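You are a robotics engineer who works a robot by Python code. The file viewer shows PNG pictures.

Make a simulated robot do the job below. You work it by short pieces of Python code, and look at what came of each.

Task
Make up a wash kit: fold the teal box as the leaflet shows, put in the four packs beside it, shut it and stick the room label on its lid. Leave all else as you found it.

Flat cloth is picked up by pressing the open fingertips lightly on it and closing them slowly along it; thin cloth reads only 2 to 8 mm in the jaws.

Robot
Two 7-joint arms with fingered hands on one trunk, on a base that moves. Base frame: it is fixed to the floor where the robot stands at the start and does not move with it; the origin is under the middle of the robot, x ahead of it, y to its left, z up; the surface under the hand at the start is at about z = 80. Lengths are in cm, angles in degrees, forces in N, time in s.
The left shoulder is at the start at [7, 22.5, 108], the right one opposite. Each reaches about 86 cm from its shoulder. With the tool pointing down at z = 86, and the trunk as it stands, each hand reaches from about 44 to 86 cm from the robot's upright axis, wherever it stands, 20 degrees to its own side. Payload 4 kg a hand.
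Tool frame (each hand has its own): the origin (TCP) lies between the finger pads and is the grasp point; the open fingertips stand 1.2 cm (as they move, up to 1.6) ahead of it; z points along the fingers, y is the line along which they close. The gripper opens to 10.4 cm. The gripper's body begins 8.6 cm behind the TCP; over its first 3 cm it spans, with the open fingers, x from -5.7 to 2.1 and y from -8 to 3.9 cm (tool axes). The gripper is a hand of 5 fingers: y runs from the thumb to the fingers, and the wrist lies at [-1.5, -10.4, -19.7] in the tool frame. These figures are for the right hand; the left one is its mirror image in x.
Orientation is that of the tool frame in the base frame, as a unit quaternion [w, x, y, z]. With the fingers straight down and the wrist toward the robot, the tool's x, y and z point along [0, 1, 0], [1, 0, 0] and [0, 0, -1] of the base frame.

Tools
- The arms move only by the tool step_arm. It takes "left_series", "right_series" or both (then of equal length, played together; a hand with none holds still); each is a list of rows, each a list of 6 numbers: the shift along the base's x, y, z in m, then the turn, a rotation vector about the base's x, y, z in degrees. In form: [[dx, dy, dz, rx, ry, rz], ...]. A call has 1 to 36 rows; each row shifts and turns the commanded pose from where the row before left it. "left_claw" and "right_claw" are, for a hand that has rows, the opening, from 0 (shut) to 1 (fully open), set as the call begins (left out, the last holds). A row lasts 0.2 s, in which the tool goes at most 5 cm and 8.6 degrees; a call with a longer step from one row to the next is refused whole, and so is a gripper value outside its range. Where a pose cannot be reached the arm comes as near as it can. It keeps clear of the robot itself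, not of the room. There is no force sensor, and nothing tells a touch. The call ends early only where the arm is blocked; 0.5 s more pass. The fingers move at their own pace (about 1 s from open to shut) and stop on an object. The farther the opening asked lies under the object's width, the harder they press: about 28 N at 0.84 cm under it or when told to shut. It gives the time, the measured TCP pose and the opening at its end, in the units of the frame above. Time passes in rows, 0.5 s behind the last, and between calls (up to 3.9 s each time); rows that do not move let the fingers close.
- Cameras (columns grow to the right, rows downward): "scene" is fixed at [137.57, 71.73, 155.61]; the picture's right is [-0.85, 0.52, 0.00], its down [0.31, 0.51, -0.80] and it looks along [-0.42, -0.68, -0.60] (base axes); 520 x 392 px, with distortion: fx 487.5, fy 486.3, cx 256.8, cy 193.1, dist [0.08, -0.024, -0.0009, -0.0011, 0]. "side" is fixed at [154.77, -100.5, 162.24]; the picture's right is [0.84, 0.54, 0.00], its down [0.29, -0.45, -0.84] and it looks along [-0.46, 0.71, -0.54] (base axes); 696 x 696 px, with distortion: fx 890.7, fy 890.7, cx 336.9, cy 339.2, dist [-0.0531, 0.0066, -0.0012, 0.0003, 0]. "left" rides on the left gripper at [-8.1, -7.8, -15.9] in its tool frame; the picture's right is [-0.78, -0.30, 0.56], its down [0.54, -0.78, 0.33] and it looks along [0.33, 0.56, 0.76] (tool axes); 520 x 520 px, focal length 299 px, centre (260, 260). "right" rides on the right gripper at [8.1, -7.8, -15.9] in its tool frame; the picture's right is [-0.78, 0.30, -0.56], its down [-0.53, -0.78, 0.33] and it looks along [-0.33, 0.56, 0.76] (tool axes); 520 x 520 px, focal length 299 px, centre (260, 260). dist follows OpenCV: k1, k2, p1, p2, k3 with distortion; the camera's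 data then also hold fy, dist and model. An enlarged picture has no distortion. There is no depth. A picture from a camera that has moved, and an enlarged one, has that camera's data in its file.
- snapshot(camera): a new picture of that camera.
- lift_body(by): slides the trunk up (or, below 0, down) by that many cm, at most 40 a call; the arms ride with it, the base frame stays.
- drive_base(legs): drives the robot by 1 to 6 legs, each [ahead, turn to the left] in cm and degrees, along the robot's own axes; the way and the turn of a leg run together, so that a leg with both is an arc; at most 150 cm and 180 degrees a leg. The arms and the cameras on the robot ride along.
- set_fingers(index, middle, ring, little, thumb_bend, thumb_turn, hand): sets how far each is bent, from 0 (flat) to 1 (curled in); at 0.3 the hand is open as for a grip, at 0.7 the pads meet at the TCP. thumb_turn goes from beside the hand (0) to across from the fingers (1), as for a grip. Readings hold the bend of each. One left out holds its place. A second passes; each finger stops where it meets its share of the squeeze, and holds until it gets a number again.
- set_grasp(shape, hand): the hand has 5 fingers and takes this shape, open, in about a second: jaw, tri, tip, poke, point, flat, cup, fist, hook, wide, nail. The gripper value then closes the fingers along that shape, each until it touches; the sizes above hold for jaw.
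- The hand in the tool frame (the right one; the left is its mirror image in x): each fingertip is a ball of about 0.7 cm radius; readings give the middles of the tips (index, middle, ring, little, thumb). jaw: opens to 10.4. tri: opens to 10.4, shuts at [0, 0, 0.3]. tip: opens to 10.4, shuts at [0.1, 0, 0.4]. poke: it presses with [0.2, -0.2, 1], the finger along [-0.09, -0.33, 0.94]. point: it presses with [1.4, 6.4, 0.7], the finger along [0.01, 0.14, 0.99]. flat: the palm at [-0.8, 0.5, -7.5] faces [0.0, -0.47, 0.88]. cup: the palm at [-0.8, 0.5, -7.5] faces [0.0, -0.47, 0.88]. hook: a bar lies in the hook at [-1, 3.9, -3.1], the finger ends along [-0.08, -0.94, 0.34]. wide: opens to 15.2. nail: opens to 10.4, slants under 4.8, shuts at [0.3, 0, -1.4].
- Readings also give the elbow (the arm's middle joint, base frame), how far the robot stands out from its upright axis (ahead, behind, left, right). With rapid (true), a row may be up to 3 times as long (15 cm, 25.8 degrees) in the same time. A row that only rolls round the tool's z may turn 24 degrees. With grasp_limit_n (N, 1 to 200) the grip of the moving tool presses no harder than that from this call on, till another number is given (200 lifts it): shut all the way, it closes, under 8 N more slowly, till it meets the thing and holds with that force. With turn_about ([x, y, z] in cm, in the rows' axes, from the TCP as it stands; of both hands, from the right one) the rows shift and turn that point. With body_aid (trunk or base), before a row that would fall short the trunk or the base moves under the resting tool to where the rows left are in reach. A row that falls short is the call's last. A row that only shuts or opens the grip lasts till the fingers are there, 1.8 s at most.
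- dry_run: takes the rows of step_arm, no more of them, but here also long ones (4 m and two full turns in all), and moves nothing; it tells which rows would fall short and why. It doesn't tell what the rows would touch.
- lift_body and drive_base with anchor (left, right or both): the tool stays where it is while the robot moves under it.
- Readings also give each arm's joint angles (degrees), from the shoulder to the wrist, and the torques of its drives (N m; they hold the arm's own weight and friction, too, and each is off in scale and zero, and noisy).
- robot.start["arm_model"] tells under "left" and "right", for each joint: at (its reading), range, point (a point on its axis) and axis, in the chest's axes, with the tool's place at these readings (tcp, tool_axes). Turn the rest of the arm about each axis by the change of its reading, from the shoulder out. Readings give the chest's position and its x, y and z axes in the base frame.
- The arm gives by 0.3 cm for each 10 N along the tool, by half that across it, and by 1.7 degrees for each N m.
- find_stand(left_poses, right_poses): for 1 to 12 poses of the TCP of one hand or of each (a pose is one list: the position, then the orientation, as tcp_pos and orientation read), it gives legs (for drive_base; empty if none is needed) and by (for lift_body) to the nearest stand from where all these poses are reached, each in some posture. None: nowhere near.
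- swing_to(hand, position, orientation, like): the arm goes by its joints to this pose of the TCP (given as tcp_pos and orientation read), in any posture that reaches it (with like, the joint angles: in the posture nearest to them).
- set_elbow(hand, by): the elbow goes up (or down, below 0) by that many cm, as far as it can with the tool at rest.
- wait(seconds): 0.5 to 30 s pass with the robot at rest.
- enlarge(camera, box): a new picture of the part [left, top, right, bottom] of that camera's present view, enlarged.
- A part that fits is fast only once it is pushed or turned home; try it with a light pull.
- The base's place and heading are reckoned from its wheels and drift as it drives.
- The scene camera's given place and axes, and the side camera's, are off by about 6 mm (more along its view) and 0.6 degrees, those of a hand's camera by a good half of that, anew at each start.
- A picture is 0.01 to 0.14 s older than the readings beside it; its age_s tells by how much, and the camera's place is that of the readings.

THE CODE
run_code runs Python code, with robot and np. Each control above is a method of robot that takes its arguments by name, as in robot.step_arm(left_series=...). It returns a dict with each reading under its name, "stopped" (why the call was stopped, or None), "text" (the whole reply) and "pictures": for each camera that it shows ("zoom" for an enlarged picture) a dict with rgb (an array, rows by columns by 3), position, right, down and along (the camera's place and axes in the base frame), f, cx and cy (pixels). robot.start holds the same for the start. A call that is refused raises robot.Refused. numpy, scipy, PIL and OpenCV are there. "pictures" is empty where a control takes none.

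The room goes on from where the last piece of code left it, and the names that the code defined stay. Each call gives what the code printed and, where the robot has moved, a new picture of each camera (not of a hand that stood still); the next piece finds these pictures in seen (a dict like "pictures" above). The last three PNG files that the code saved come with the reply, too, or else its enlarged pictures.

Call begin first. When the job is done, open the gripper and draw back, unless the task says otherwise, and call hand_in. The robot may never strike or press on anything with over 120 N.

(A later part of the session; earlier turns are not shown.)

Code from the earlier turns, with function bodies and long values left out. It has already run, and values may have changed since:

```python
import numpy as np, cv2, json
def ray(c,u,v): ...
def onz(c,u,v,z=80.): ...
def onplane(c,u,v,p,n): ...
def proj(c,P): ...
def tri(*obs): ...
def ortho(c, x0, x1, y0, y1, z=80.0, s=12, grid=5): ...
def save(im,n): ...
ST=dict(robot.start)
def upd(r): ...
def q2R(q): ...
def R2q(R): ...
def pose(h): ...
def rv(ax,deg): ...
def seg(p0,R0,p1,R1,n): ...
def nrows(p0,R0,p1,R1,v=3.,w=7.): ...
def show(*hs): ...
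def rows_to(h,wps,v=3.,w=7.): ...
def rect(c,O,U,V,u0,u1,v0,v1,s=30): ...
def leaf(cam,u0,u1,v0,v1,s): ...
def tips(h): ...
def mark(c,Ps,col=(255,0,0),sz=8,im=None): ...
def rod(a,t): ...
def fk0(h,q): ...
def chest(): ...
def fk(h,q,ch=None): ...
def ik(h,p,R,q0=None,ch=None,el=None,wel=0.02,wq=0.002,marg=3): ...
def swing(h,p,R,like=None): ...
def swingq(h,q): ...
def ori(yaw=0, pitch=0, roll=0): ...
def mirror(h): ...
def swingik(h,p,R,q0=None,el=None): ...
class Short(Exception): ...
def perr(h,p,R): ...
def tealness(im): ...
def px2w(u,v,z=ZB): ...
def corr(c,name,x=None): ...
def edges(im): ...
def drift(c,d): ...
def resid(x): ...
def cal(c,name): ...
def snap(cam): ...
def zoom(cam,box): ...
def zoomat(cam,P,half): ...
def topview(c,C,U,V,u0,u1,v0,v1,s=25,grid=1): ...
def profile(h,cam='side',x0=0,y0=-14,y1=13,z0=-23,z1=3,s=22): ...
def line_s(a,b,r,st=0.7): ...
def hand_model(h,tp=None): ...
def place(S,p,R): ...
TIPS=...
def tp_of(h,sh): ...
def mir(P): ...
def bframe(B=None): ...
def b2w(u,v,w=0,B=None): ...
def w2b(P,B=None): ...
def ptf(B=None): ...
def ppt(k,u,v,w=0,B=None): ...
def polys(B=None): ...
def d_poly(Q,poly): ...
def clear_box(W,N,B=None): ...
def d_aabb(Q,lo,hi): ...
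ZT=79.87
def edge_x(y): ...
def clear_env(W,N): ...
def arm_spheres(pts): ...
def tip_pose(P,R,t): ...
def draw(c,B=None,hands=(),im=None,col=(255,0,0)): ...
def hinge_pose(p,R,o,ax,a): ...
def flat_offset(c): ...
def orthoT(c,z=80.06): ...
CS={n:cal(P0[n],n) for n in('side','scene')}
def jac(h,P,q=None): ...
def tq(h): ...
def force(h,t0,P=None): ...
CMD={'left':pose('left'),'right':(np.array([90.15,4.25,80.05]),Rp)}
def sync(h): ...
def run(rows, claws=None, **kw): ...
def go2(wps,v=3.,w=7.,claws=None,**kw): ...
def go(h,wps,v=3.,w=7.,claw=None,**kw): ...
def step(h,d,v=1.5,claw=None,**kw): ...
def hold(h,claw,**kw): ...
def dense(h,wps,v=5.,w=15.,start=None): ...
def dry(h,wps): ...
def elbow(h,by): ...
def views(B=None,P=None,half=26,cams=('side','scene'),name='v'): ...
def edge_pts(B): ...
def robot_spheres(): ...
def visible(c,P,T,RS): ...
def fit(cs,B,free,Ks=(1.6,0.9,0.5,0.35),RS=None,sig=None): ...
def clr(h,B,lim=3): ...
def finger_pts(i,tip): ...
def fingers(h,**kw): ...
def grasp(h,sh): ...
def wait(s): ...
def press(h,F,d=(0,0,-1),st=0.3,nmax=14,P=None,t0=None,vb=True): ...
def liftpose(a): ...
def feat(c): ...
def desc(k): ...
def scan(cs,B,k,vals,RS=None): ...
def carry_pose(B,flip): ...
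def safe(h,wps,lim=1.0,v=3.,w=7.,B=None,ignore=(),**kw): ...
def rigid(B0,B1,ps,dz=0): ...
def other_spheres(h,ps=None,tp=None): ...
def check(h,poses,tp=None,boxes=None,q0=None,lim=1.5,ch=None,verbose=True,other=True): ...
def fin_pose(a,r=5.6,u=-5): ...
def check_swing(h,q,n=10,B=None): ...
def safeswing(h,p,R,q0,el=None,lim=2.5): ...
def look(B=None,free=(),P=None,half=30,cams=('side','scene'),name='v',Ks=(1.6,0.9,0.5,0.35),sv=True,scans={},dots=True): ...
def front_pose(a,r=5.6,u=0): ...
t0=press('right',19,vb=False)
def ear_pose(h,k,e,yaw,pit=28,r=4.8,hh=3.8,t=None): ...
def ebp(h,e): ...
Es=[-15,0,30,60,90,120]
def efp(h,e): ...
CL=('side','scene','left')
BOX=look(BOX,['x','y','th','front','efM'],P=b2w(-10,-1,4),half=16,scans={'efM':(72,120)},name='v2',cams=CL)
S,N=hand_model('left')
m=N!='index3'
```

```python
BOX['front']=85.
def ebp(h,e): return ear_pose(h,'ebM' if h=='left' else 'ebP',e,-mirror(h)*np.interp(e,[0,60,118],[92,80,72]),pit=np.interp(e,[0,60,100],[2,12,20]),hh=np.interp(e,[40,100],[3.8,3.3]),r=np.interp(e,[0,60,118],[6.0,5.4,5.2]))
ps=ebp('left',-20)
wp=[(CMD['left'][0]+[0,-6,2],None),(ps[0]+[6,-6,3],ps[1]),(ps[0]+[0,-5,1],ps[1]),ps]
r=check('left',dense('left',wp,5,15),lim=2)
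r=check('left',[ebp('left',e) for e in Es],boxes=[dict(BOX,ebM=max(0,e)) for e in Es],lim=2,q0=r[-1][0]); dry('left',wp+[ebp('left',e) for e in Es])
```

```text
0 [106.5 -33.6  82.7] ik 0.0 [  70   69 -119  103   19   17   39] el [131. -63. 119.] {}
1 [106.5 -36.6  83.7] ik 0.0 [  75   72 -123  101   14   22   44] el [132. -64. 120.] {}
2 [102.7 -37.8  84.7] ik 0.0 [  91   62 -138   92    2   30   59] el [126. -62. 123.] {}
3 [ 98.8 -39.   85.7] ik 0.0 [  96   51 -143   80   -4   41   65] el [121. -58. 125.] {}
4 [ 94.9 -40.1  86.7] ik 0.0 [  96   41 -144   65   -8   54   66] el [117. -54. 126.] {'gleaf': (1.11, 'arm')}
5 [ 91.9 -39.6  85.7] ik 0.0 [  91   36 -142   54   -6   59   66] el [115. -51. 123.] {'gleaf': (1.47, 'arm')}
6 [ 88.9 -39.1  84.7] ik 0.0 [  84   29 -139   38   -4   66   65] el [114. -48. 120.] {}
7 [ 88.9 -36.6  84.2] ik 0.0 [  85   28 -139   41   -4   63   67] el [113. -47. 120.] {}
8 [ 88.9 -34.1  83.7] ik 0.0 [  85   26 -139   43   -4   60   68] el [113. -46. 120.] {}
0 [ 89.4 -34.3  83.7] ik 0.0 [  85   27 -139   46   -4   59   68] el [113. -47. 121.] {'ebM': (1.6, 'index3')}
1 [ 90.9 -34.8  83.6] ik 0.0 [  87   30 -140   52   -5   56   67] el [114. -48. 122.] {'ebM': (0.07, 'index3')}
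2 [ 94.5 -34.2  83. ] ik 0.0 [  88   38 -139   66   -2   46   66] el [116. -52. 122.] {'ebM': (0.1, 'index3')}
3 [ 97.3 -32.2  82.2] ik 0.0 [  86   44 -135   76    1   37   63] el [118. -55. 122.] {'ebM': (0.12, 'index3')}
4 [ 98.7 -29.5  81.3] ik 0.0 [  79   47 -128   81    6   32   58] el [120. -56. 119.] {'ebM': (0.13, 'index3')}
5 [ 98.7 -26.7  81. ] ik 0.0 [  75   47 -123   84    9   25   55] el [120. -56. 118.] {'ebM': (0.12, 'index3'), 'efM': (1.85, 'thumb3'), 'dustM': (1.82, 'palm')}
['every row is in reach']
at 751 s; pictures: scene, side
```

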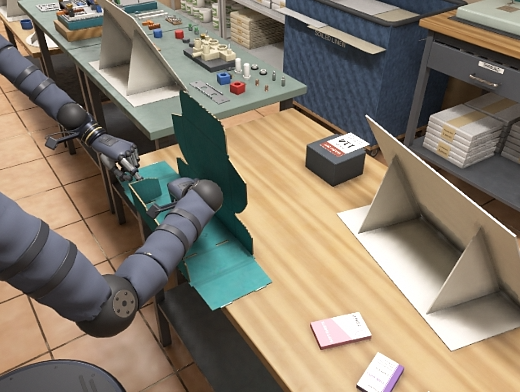

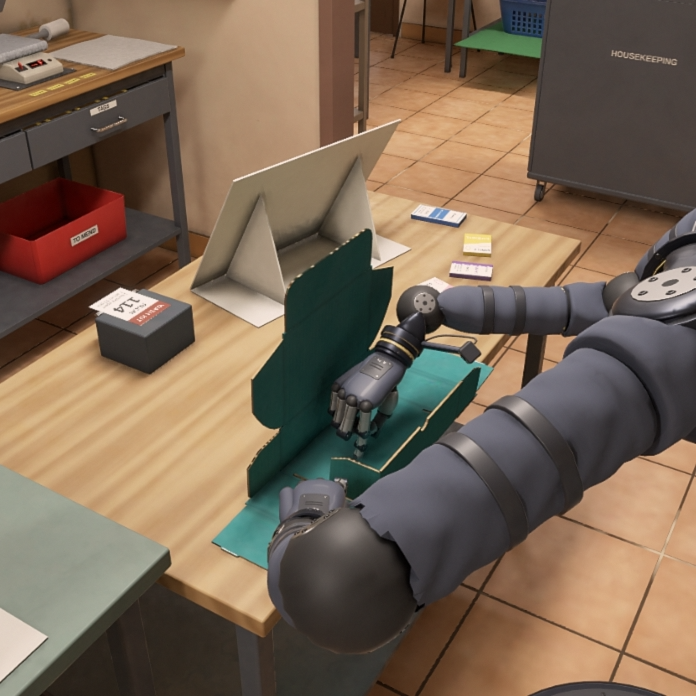

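```python
c=CS['scene']; print([onz(c,u,v,85.1).round(1) for u,v in((134,107),(187,94),(87,64))], onz(CS['side'],48,638,85.1))
ps=ebp('left',-20)
wp=[(CMD['left'][0]+[0,-4,2],None),(ps[0]+[7,-3,3],ps[1]),(ps[0]+[0,-3,1],ps[1]),ps]
safe('left',wp,lim=0.6)
go('left',[ebp('left',e) for e in range(-10,61,10)],v=1,w=4)
BOX=look(BOX,['x','y','th','back','lid','ebM'],P=b2w(-10,1,5),half=16,scans={'ebM':(20,80)},name='v1',cams=CL)
go('left',[ebp('left',e) for e in (70,80,90,100,110,117)],v=1,w=4)
BOX=look(BOX,['x','y','th','back','lid','ebM'],P=b2w(-10,1,5),half=16,scans={'ebM':(80,130)},name='v2',cams=CL); show('left')
```

```text
[array([ 92.1, -64.2,  85.1]), array([ 73.8, -64.1,  85.1]), array([  94.2, -105.3,   85.1])] [ 92.   -62.58  85.1 ]
scan ebM 28.0 5.9 next 2.7
fit {'x': 100.96, 'y': -10.56, 'th': 181.38, 'back': 102.4, 'lid': -23.3, 'ebM': 17.8} n {'back': 0, 'lid': 0, 'ebM': 22} med 0.059
scan ebM 80.0 0.9 next 0.7
fit {'x': 101.36, 'y': -9.1, 'th': 184.05, 'back': 103.7, 'lid': -42.8, 'ebM': 57.5} n {'back': 16, 'lid': 0, 'ebM': 12} med 0.078
left [ 98.47 -28.67  80.6 ] z [-0.13  0.36 -0.92] y [-0.38  0.85  0.38] w 9.6 J [63.9, 52.9, -106.3, 83.7, -7.2, 25.0, 67.7] el [123.36, -58.48, 113.75]
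at 760 s; pictures: scene, left, side, v1.png, v2.png
```

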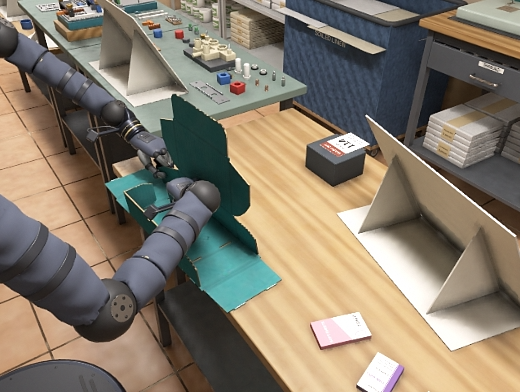

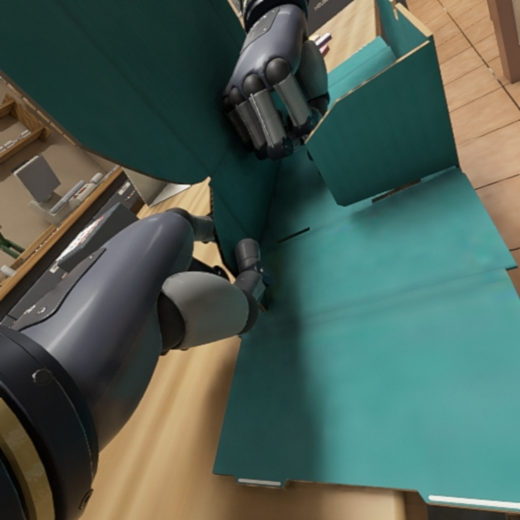

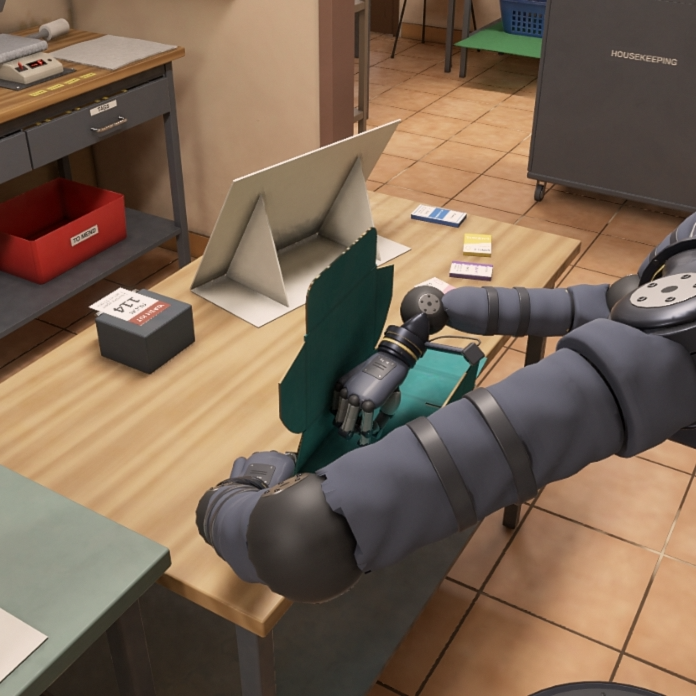

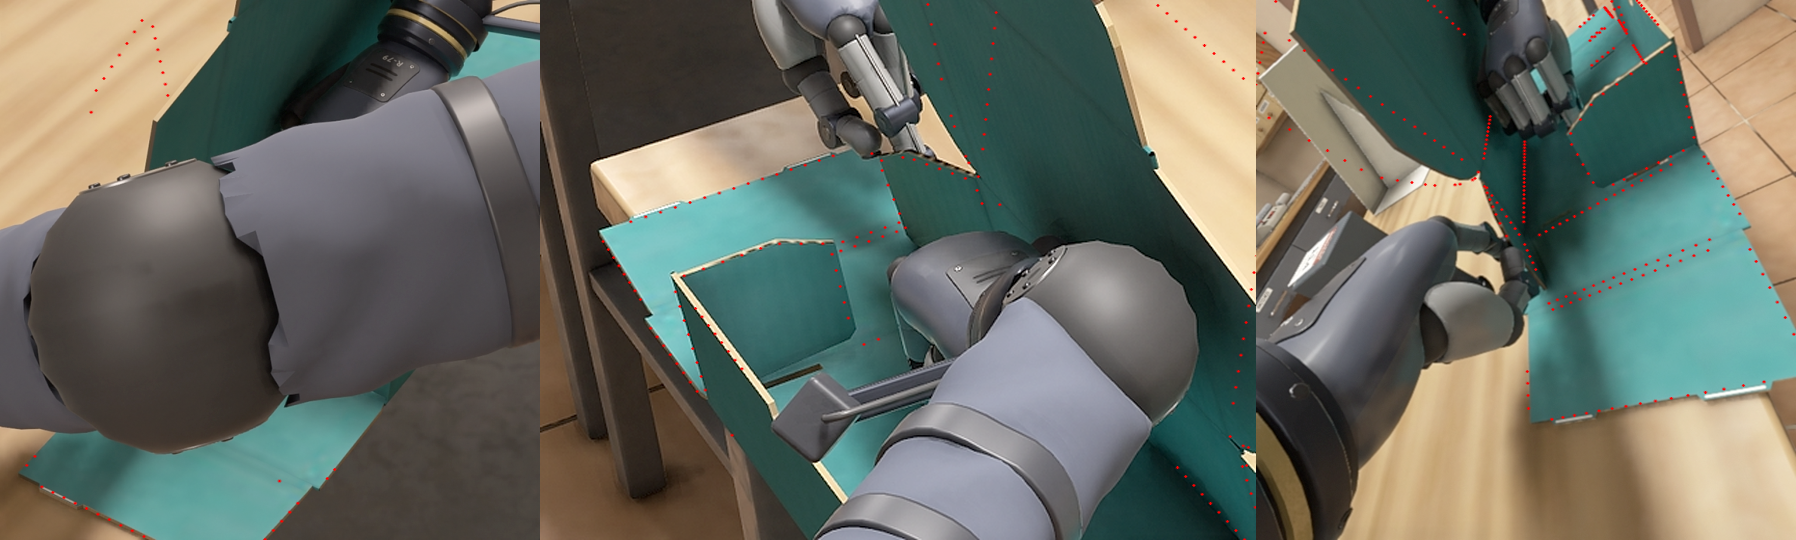

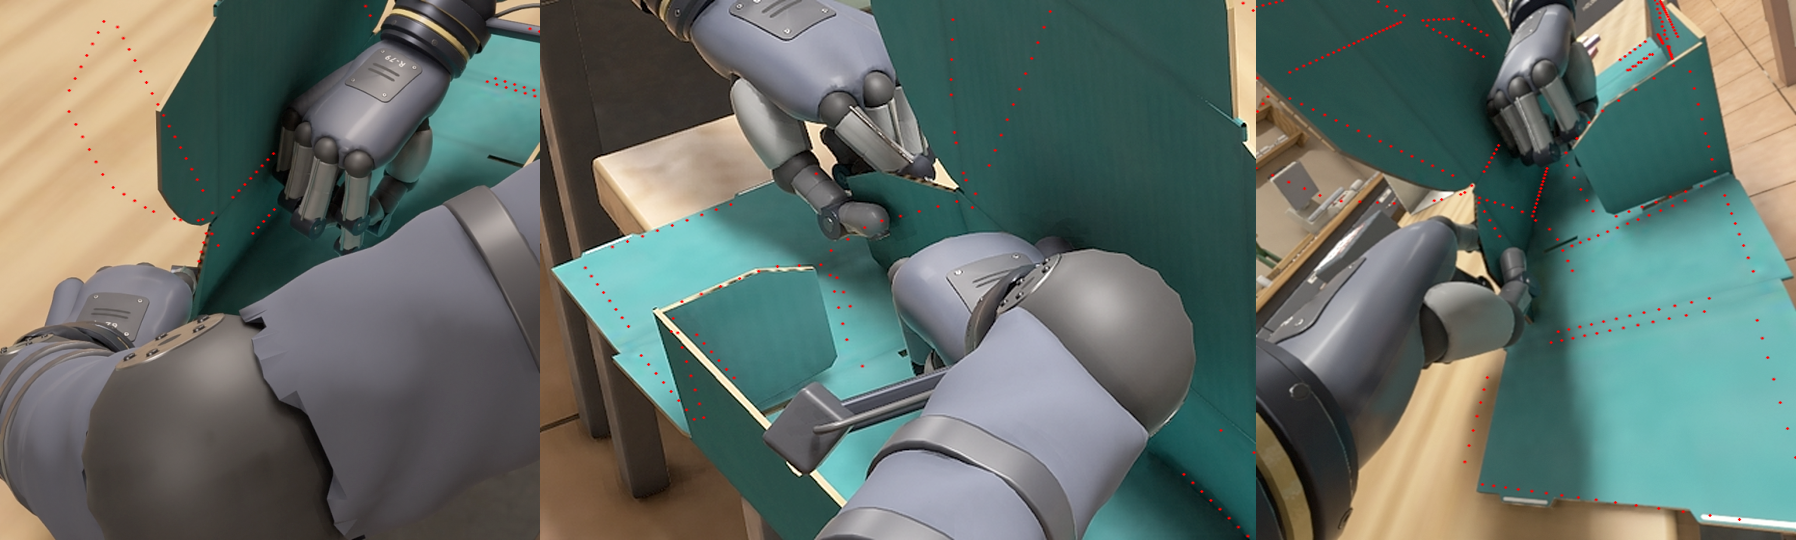

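```python
print(ST['left_fingertips'][0],ST['right_fingertips'][0])
Bbad=dict(BOX); BOX.update(x=100.77,y=-10.65,th=180.39,back=92,lid=1,ebM=0)
go('left',[ebp('left',e) for e in (110,100,90,80,70,60,45,30,15,0,-20)],v=1.5,w=5)
step('left',[0,-5,2])
go('left',[([104,-42,90],ori(-70,10)),([118,-42,86],ori(-35,20))]); elbow('left',-15); show('left')
BOX=look(dict(BOX,x=101.5,y=-9,th=187),['x','y','th','back','lid','ebM','front','efM'],P=b2w(-6,1,5),half=24,name='v1',Ks=(3,2,1.2,.7,.4))
c=zoomat('side',b2w(-16,7,2),7); save(c['rgb'],'z')
```

```text
[0.11, 6.38, -0.13] [0.3, -0.22, 0.18]
left [118.27 -42.11  85.81] z [-0.29  0.2  -0.94] y [-0.77  0.53  0.35] w 9.6 J [-15.4, -8.6, 51.8, 125.8, -115.8, 95.6, 109.5] el [150.16, -29.93, 92.26]
fit {'x': 100.97, 'y': -6.73, 'th': 187.26, 'back': 87.0, 'lid': 13.3, 'ebM': 26.1, 'front': 78.1, 'efM': 59.5} n {'back': 0, 'lid': 0, 'ebM': 20, 'front': 24, 'efM': 25} med 0.09
at 773 s; pictures: scene, right, left, side, v1.png, z.png
```

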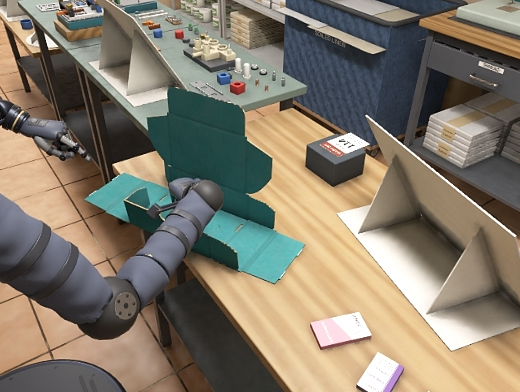

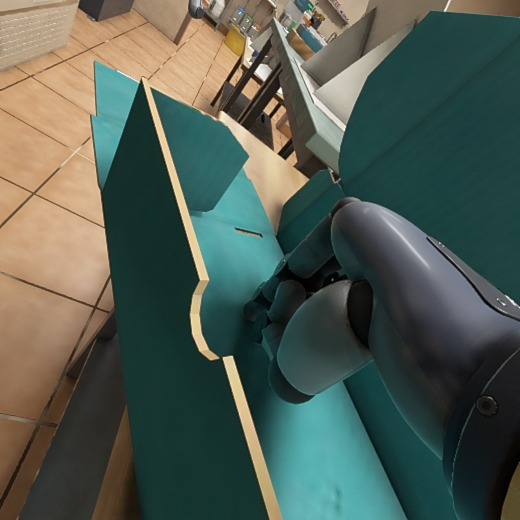

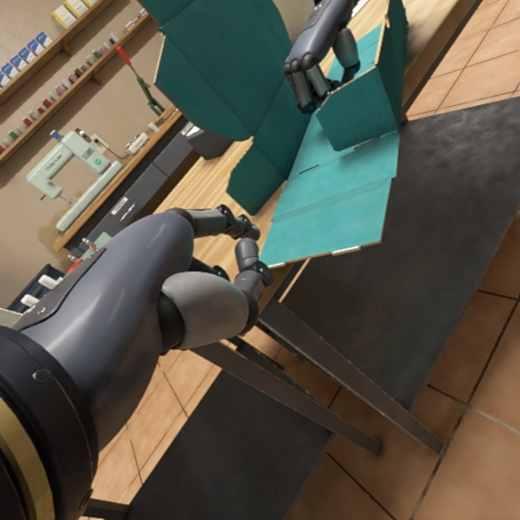

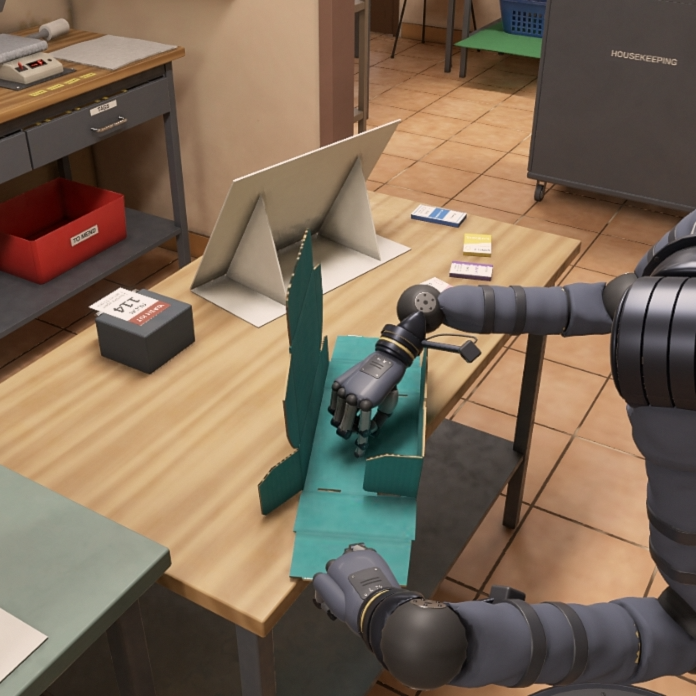

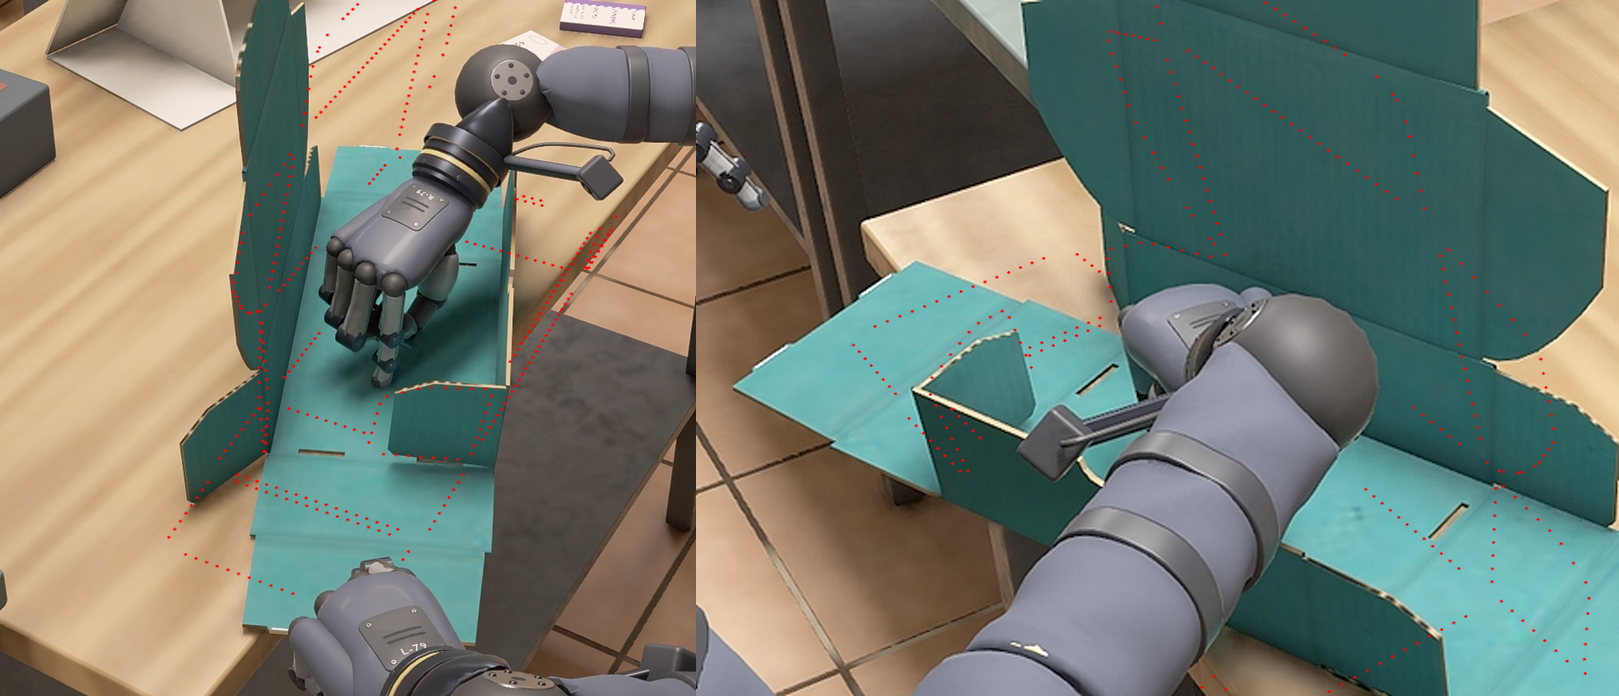

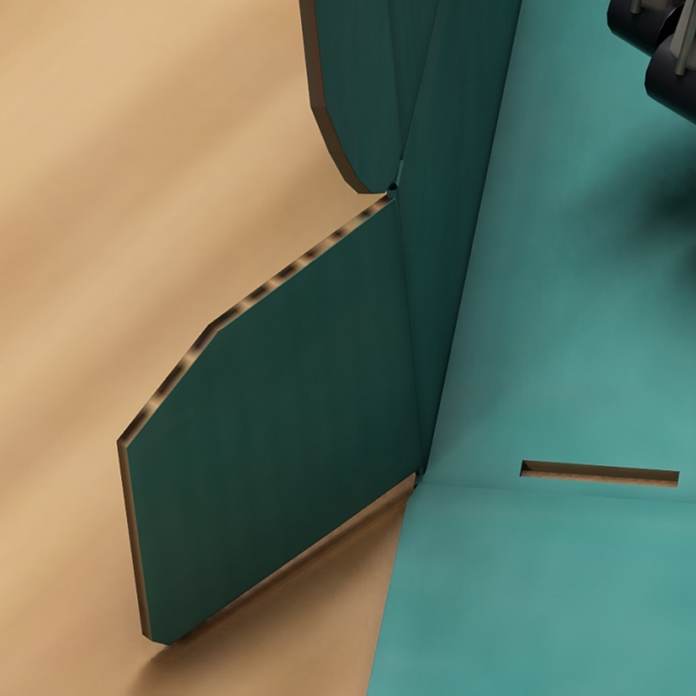

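```python
cs_=CS['side']; a=onz(cs_,290,577,80); b=onz(cs_,407,586,80); c_=onz(cs_,337,336,80); print(a,b,c_)
V=(a-b)/np.linalg.norm(a-b); th=np.degrees(np.arctan2(V[1],V[0]))%360; U=np.array([V[1],-V[0],0]); C=(a+b)/2+U*27.6; print(th,C)
BOX.update(x=float(C[0]),y=float(C[1]),th=float(th),front=85,efM=90,ebM=-35,back=85,lid=0)
BOX=look(BOX,['x','y','th','back','lid','ebM','front','efM','dustM','ebP','efP'],P=b2w(0,1,8),half=30,name='v1',scans={'back':(70,100),'ebM':(-60,0)},Ks=(2,1.2,.7,.4),cams=CL)
print(w2b(tips('right')[0]),force('right',t0),[ (k,round(b2w(*k)[0]-edge_x(b2w(*k)[1]),1)) for k in((-12,-7.7),(-12,7.7),(12,-7.7),(-27,7),(0,0))])
```

```text
[105.74 -37.67  80.  ] [118.38 -31.18  80.  ] [80.81 11.27 80.  ]
207.16905836370364 [99.46 -9.87 80.  ]
scan back 88.0 18.2 next 4.8
scan ebM -38.0 21.2 next 12.2
fit {'x': 99.68, 'y': -10.15, 'th': 206.98, 'back': 87.2, 'lid': 0.4, 'ebM': -38.9, 'front': 87.1, 'efM': 91.0, 'dustM': 0.9, 'ebP': 1.4, 'efP': -1.0} n {'back': 13, 'lid': 0, 'ebM': 47, 'front': 71, 'efM': 51, 'dustM': 64, 'ebP': 37, 'efP': 36} med 0.061
[-4.06  0.63  0.78] [ 3.5   6.95 24.35] [((-12, -7.7), np.float64(6.0)), ((-12, 7.7), np.float64(-8.0)), ((12, -7.7), np.float64(-4.2)), ((-27, 7), np.float64(-1.0)), ((0, 0), np.float64(-6.1))]
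at 773 s; pictures: v1.png
```

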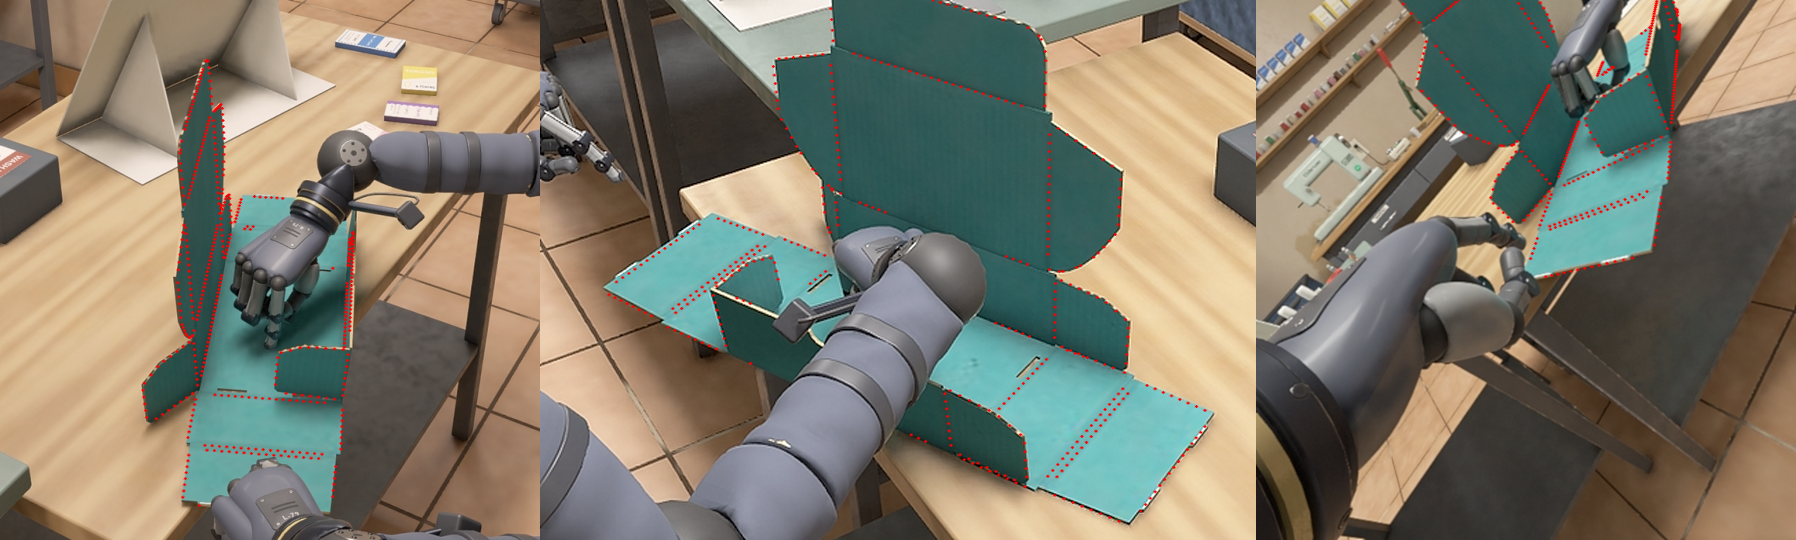

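```python
def ear_pose(h,k,e,yaw,pit=28,r=4.8,hh=3.8,roll=0,t=None):
    s=1 if k[-1]=='P' else -1; f=-1 if k[1]=='f' else 1
    t=np.array(TIPS['point'][0])*[-1 if h=='left' else 1,1,1] if t is None else t
    return tip_pose(ppt(k,s*(11.8+r),f*(7.7+hh),-0.85,dict(BOX,**{k:e})),ori(yaw+BOX['th']-180,pit,roll),t)
def ebp(h,e):
    m=mirror(h); I=lambda xs,ys: float(np.interp(e,xs,ys))
    return ear_pose(h,'ebM' if h=='left' else 'ebP',e,-m*I([-45,0,60,118],[118,100,84,74]),pit=I([-45,0,60,100],[5,8,14,20]),hh=I([0,50,100],[1.9,2.5,3.3]),r=I([0,60,118],[6.0,5.6,5.4]),roll=-m*I([0,30,90],[16,14,0]))
Es2=[-55,-39,-20,0,20,40,60,90,118]
S,N=hand_model('left',tp_of('left','point'))
for e in Es2:
    W=place(S,*ebp('left',e)); B=dict(BOX,ebM=max(e,-39)); o={}
    for nm,m in (('tip',np.arange(len(N))==np.where(N=='index3')[0][-1]),('shaft',(N=='index2')|(N=='index1')),('rest',np.array([not n.startswith('index') for n in N]))):
        c={**clear_box(W[m],N[m],B),**clear_env(W[m],N[m])}; k=min(c,key=lambda k:c[k][0]); o[nm]=(k,*c[k])
    print(e,o)
r=check('left',[ebp('left',e) for e in Es2],boxes=[dict(BOX,ebM=max(-39,e)) for e in Es2],lim=1,q0=[70,50,-120,80,0,30,60])
```

```text
-55 {'tip': ('table', 1.07, 'index3'), 'shaft': ('ebM', 1.96, 'index2'), 'rest': ('ebM', 1.81, 'thumb3')}
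-39 {'tip': ('ebM', 0.05, 'index3'), 'shaft': ('ebM', 0.29, 'index2'), 'rest': ('ebM', 1.35, 'thumb3')}
-20 {'tip': ('ebM', 0.05, 'index3'), 'shaft': ('ebM', 0.48, 'index2'), 'rest': ('ebM', 1.62, 'thumb3')}
0 {'tip': ('ebM', 0.05, 'index3'), 'shaft': ('ebM', 0.67, 'index2'), 'rest': ('ebM', 1.95, 'thumb3')}
20 {'tip': ('ebM', 0.05, 'index3'), 'shaft': ('ebM', 0.86, 'index2'), 'rest': ('ebM', 2.27, 'thumb3')}
40 {'tip': ('ebM', 0.05, 'index3'), 'shaft': ('ebM', 1.0, 'index2'), 'rest': ('ebM', 2.64, 'thumb3')}
60 {'tip': ('ebM', 0.05, 'index3'), 'shaft': ('ebM', 1.11, 'index2'), 'rest': ('ebM', 3.03, 'thumb3')}
90 {'tip': ('ebM', 0.05, 'index3'), 'shaft': ('ebM', 1.3, 'index2'), 'rest': ('dustM', 3.33, 'palm')}
118 {'tip': ('ebM', 0.05, 'index3'), 'shaft': ('ebM', 1.31, 'index2'), 'rest': ('dustM', 1.93, 'palm')}
0 [ 93.2 -35.3  80.7] ik 0.0 [  72   21 -130   21   -9   82   76] el [113. -44. 113.] {}
1 [ 95.  -36.2  80.7] ik 0.0 [  76   29 -131   37  -10   73   77] el [114. -48. 116.] {'ebM': (0.01, 'index3')}
2 [ 97.9 -36.6  80.7] ik 0.0 [  80   39 -132   56   -9   60   80] el [117. -53. 118.] {'ebM': (0.02, 'index3')}
3 [100.8 -36.2  80.6] ik 0.0 [  82   47 -133   71   -8   47   83] el [120. -56. 120.] {'ebM': (0.02, 'index3')}
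4 [103.2 -35.   80.8] ik 0.0 [  83   53 -132   82   -7   36   82] el [122. -59. 120.] {'ebM': (0.03, 'index3')}
5 [104.9 -33.2  81. ] ik 0.0 [  81   58 -129   93   -6   24   79] el [125. -60. 120.] {'ebM': (0.04, 'index3')}
6 [105.9 -31.1  81.2] ik 0.0 [  75   63 -122  102   -5   10   75] el [127. -62. 119.] {'ebM': (0.05, 'index3')}
7 [105.9 -28.   81.4] ik 0.0 [  55   64 -101  110  -15   -5   74] el [130. -62. 115.] {'ebM': (0.07, 'index3')}
8 [104.9 -25.6  81.4] ik 0.0 [ 50  61 -97 111 -16 -13  77] el [129. -61. 113.] {'ebM': (0.09, 'index3')}
at 773 s; pictures: none, as the robot has not moved
```

```python
def clear_env(W,N):
    Q=W[:,:3];r=W[:,3];Q2=Q.copy();Q2[:,0]-=edge_x(Q[:,1])
    o={'table':d_aabb(Q2,[-65,-45.5,76.3],[0,70,ZT]),'apron':d_aabb(Q2,[-62,-43,70],[-2.5,67,77]),'green':d_aabb(Q,[38,-140,78],[94.5,-45.6,85.2]),'gleaf':d_aabb(Q,[68,-110,85],[94,-62,113]),
       'disp':d_aabb(Q,[47,-15.2,79],[61.3,-3.3,88]),'packs':d_aabb(Q,[66,28.5,79],[96,68,82.3])}
    a=np.radians(-11.3);Ml=np.array([[np.cos(a),np.sin(a),0],[-np.sin(a),np.cos(a),0],[0,0,1]]);Q3=(Q-[67.1,6.6,0])@Ml.T
    o['leaf']=d_aabb(Q3,[-19,-0.3,79],[0,42,106.5])
    out={}
    for k,d in o.items(): d=d-r;i=d.argmin();out[k]=(round(float(d[i]),2),str(N[i]))
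    return out
def guarded(h,k,posef,es,extra=(),P=None,half=18,cams=None,lag=16,turn=2.5,sub=8):
    global BOX
    B0=dict(BOX); last=es[0]; plan={}
    for a,b in zip(es[:-1],es[1:]):
        n=int(np.ceil(abs(b-a)/sub)); plan[b]=[posef(h,a+(b-a)*i/n) for i in range(1,n+1)]
    for e in es[1:]:
        go(h,plan[e],v=1,w=4)
        lo=min(BOX[k],e)-6; BOX=look(BOX,['x','y','th',k,*extra],P=P,half=half,scans={k:(lo,max(e,BOX[k])+12)},cams=cams or ('side','scene',h),Ks=(1.2,.7,.4))
        print('  cmd',e,'tip',ST[h+'_fingertips'][0])
        if abs(BOX['th']-B0['th'])>turn or (e>B0[k]+5 and e-BOX[k]>lag): print('GUARD stop'); return False
    return True
elbow('left',22); show('left')
ps=ebp('left',-56)
wp=[([108,-42,88],ori(-60,10)),(ps[0]+[5,-4,5],ps[1]),(ps[0]+[-0.5,-3,2],ps[1]),ps]
dry('left',wp); safe('left',wp,lim=0.6); show('left')
ok=guarded('left','ebM',ebp,[-56,-20,0,15,30,50],extra=('back',),P=b2w(-10,3,5))
```

```text
left [118.04 -42.19  85.72] z [-0.28  0.2  -0.94] y [-0.77  0.53  0.34] w 9.6 J [-61.7, 55.2, 21.6, 125.6, -82.4, 16.4, 123.5] el [157.58, -60.82, 114.03]
['every row is in reach']
BAD (9, [94.5, -38.6, 83.7], 0.0, {'ebM': (0.47, 'index3')})
Traceback (most recent call last):
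  File "code82", line 25, in <module>
    dry('left',wp); safe('left',wp,lim=0.6); show('left')
                    ~~~~^^^^^^^^^^^^^^^^^^^
  File "code50", line 10, in safe
    raise Short('unsafe path')
Short: unsafe path
at 775 s; pictures: scene, side
```

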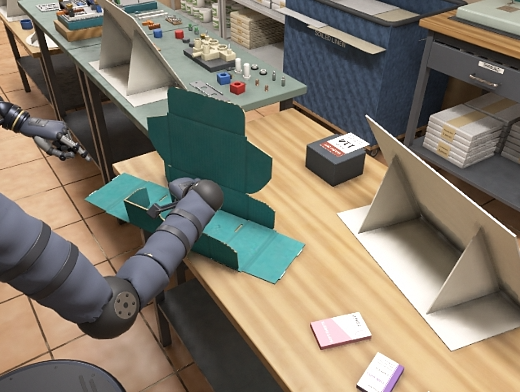

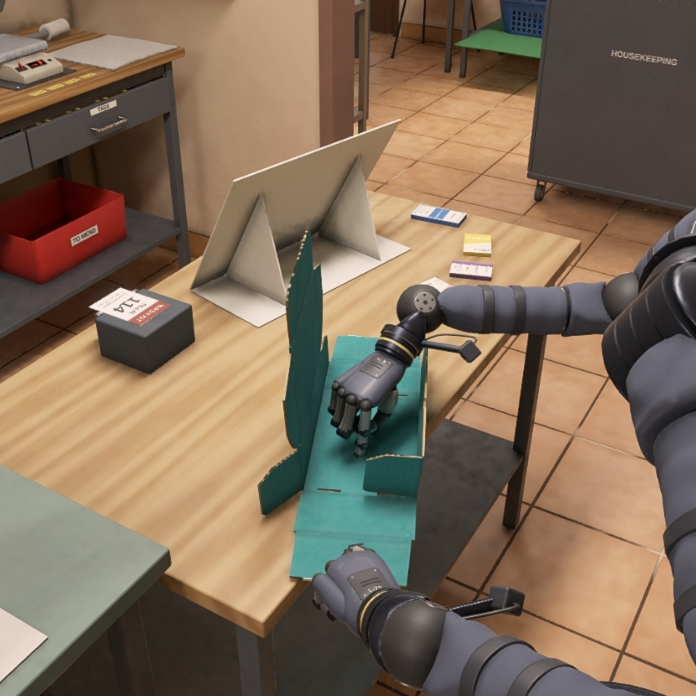

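```python
wp=[([108,-42,88],ori(-60,10)),(ps[0]+[6,-5,5],ps[1]),(ps[0]+[-0.5,-5,2],ps[1]),ps]
safe('left',wp,lim=0.6); show('left')
ok=guarded('left','ebM',ebp,[-56,-20,0,15,30,50],extra=('back',),P=b2w(-10,3,5))
```

```text
BAD (10, [92.7, -40.3, 82.7], 0.6, {})
Traceback (most recent call last):
  File "code83", line 3, in <module>
    safe('left',wp,lim=0.6); show('left')
    ~~~~^^^^^^^^^^^^^^^^^^^
  File "code50", line 10, in safe
    raise Short('unsafe path')
Short: unsafe path
at 775 s; pictures: none, as the robot has not moved
```

```python
wp=[([108,-42,88],ori(-60,10)),(ps[0]+[6,-5,6],ps[1]),(ps[0]+[-0.3,-4,5],ps[1]),ps]
dry('left',wp); safe('left',wp,lim=0.6); show('left')
ok=guarded('left','ebM',ebp,[-56,-20,0,15,30,50],extra=('back',),P=b2w(-10,3,5))
```

```text
['every row is in reach']
left [ 93.31 -35.33  80.66] z [ 0.27  0.08 -0.96] y [-0.01  1.    0.08] w 9.6 J [56.8, 21.3, -44.5, 23.8, -90.1, 92.5, 86.5] el [115.81, -43.8, 108.15]
scan ebM -20.905254809401463 18.8 next 8.3
fit {'x': 99.76, 'y': -10.1, 'th': 206.77, 'ebM': -20.0, 'back': 86.9} n {'ebM': 44, 'back': 0} med 0.088
  cmd -20 tip [-1.26, 6.32, 0.06]
scan ebM 1.9841268910847987 20.3 next 5.5
fit {'x': 99.74, 'y': -10.05, 'th': 206.93, 'ebM': 1.1, 'back': 86.8} n {'ebM': 54, 'back': 0} med 0.07
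  cmd 0 tip [-1.42, 6.29, -0.02]
scan ebM 17.081848224092354 18.9 next 12.9
fit {'x': 99.69, 'y': -10.03, 'th': 206.92, 'ebM': 17.0, 'back': 86.9} n {'ebM': 47, 'back': 0} med 0.064
  cmd 15 tip [-1.44, 6.27, 0.02]
scan ebM 32.96017746100293 17.8 next 9.3
fit {'x': 99.69, 'y': -10.06, 'th': 206.87, 'ebM': 32.7, 'back': 87.4} n {'ebM': 44, 'back': 0} med 0.067
  cmd 30 tip [-1.29, 6.13, 0.03]
scan ebM 54.6542294490161 17.4 next 6.8
fit {'x': 99.68, 'y': -10.03, 'th': 206.91, 'ebM': 53.0, 'back': 88.1} n {'ebM': 44, 'back': 14} med 0.063
  cmd 50 tip [-1.4, 6.29, 0.07]
at 786 s; pictures: scene, left, side, v.png
```

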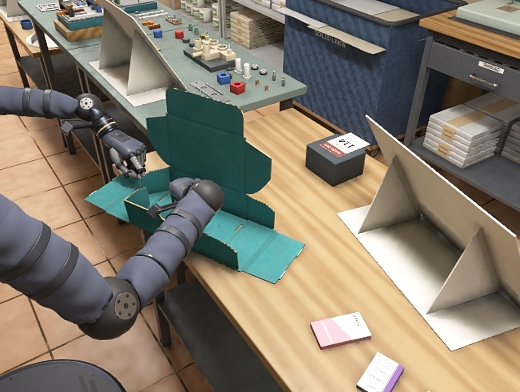

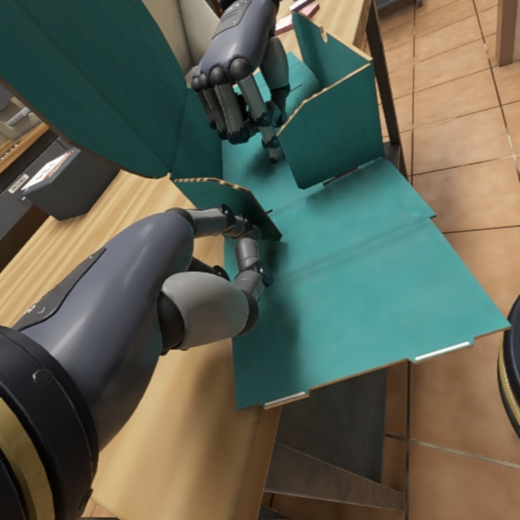

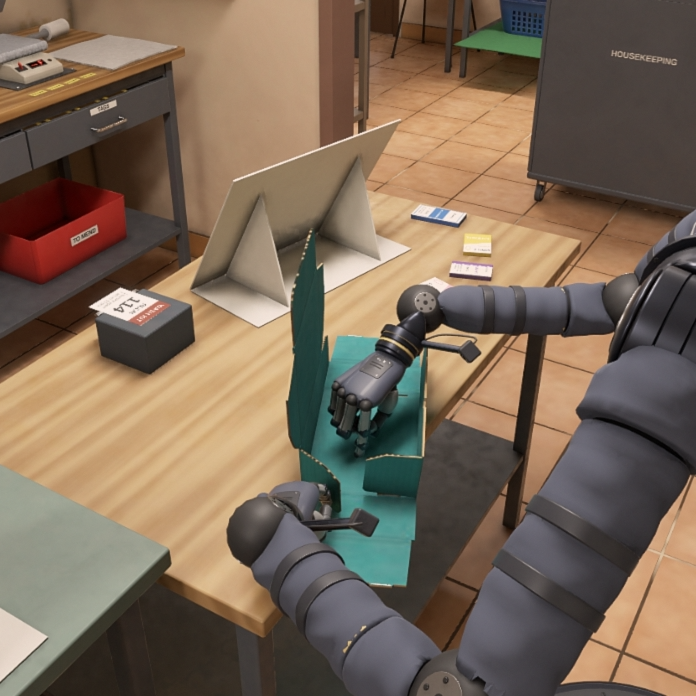

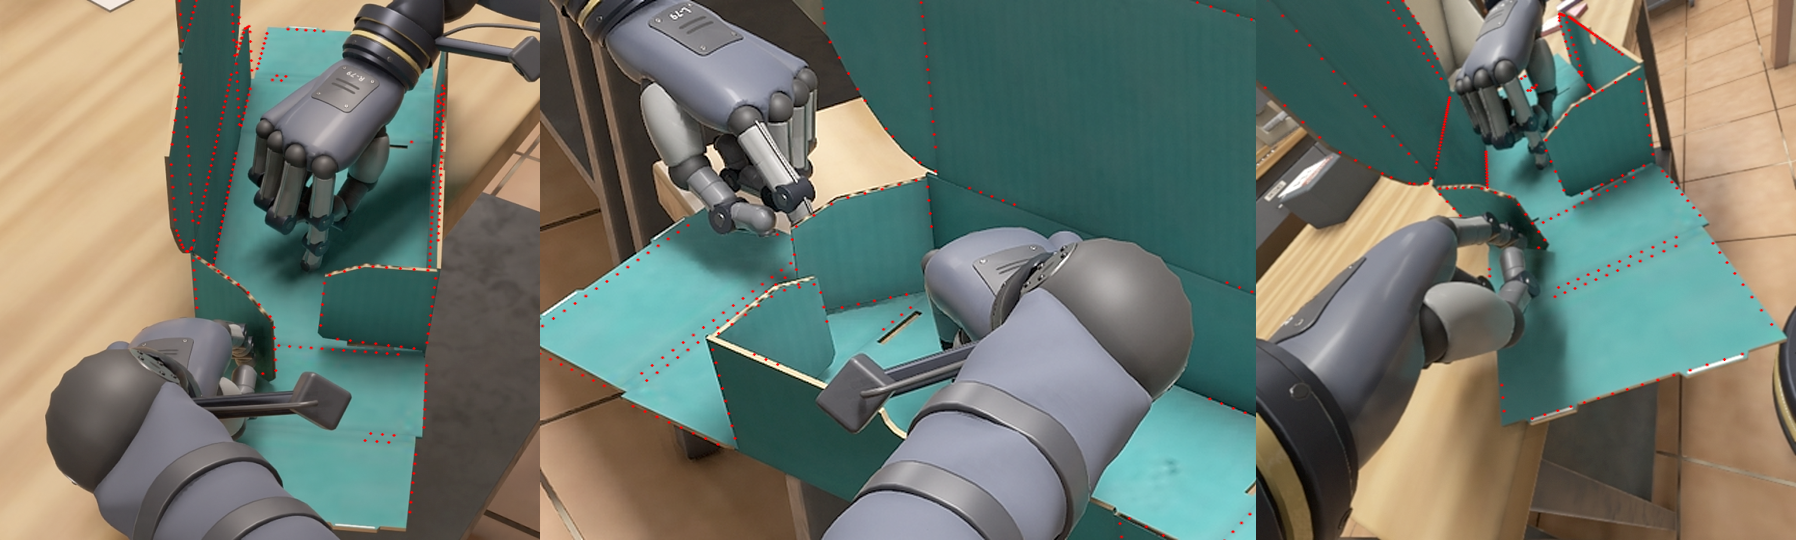

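```python
print([clr('right',dict(BOX,ebM=e),1.5).get('ebM') for e in(105,112,118,124)])
ok=guarded('left','ebM',ebp,[50,80,100,114],extra=('back',),P=b2w(-10,3,5))
if ok:
    wait(15); BOX=look(BOX,['ebM','back'],P=b2w(-10,3,5),half=18,cams=CL,name='v1')
    go('left',[ebp('left',e) for e in (105,95,85,72)],v=1.5,w=5)
    BOX=look(BOX,['x','y','th','back','lid','ebM','front','efM'],P=b2w(-10,1,5),half=18,scans={'ebM':(74,120)},name='v2',cams=CL)
```

```text
[None, None, None, None]
scan ebM 82.98155879838971 18.8 next 4.7
fit {'x': 99.63, 'y': -10.13, 'th': 206.9, 'ebM': 83.1, 'back': 88.7} n {'ebM': 40, 'back': 10} med 0.064
  cmd 80 tip [-1.41, 6.26, 0.01]
scan ebM 103.09401551779453 17.8 next 7.0
fit {'x': 99.6, 'y': -10.19, 'th': 206.89, 'ebM': 101.2, 'back': 88.8} n {'ebM': 34, 'back': 6} med 0.073
  cmd 100 tip [-1.45, 6.37, 0.02]
scan ebM 117.20253859903401 16.9 next 6.1
fit {'x': 99.64, 'y': -10.19, 'th': 206.89, 'ebM': 116.0, 'back': 88.6} n {'ebM': 31, 'back': 5} med 0.06
  cmd 114 tip [-1.45, 6.37, 0.02]
fit {'ebM': 115.4, 'back': 88.6} n {'ebM': 31, 'back': 5} med 0.052
scan ebM 92.0 18.3 next 10.2
fit {'x': 99.66, 'y': -10.07, 'th': 206.98, 'back': 88.5, 'lid': 0.2, 'ebM': 90.6, 'front': 87.3, 'efM': 90.4} n {'back': 8, 'lid': 0, 'ebM': 44, 'front': 68, 'efM': 48} med 0.058
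at 806 s; pictures: scene, left, side, v.png, v1.png, v2.png
```

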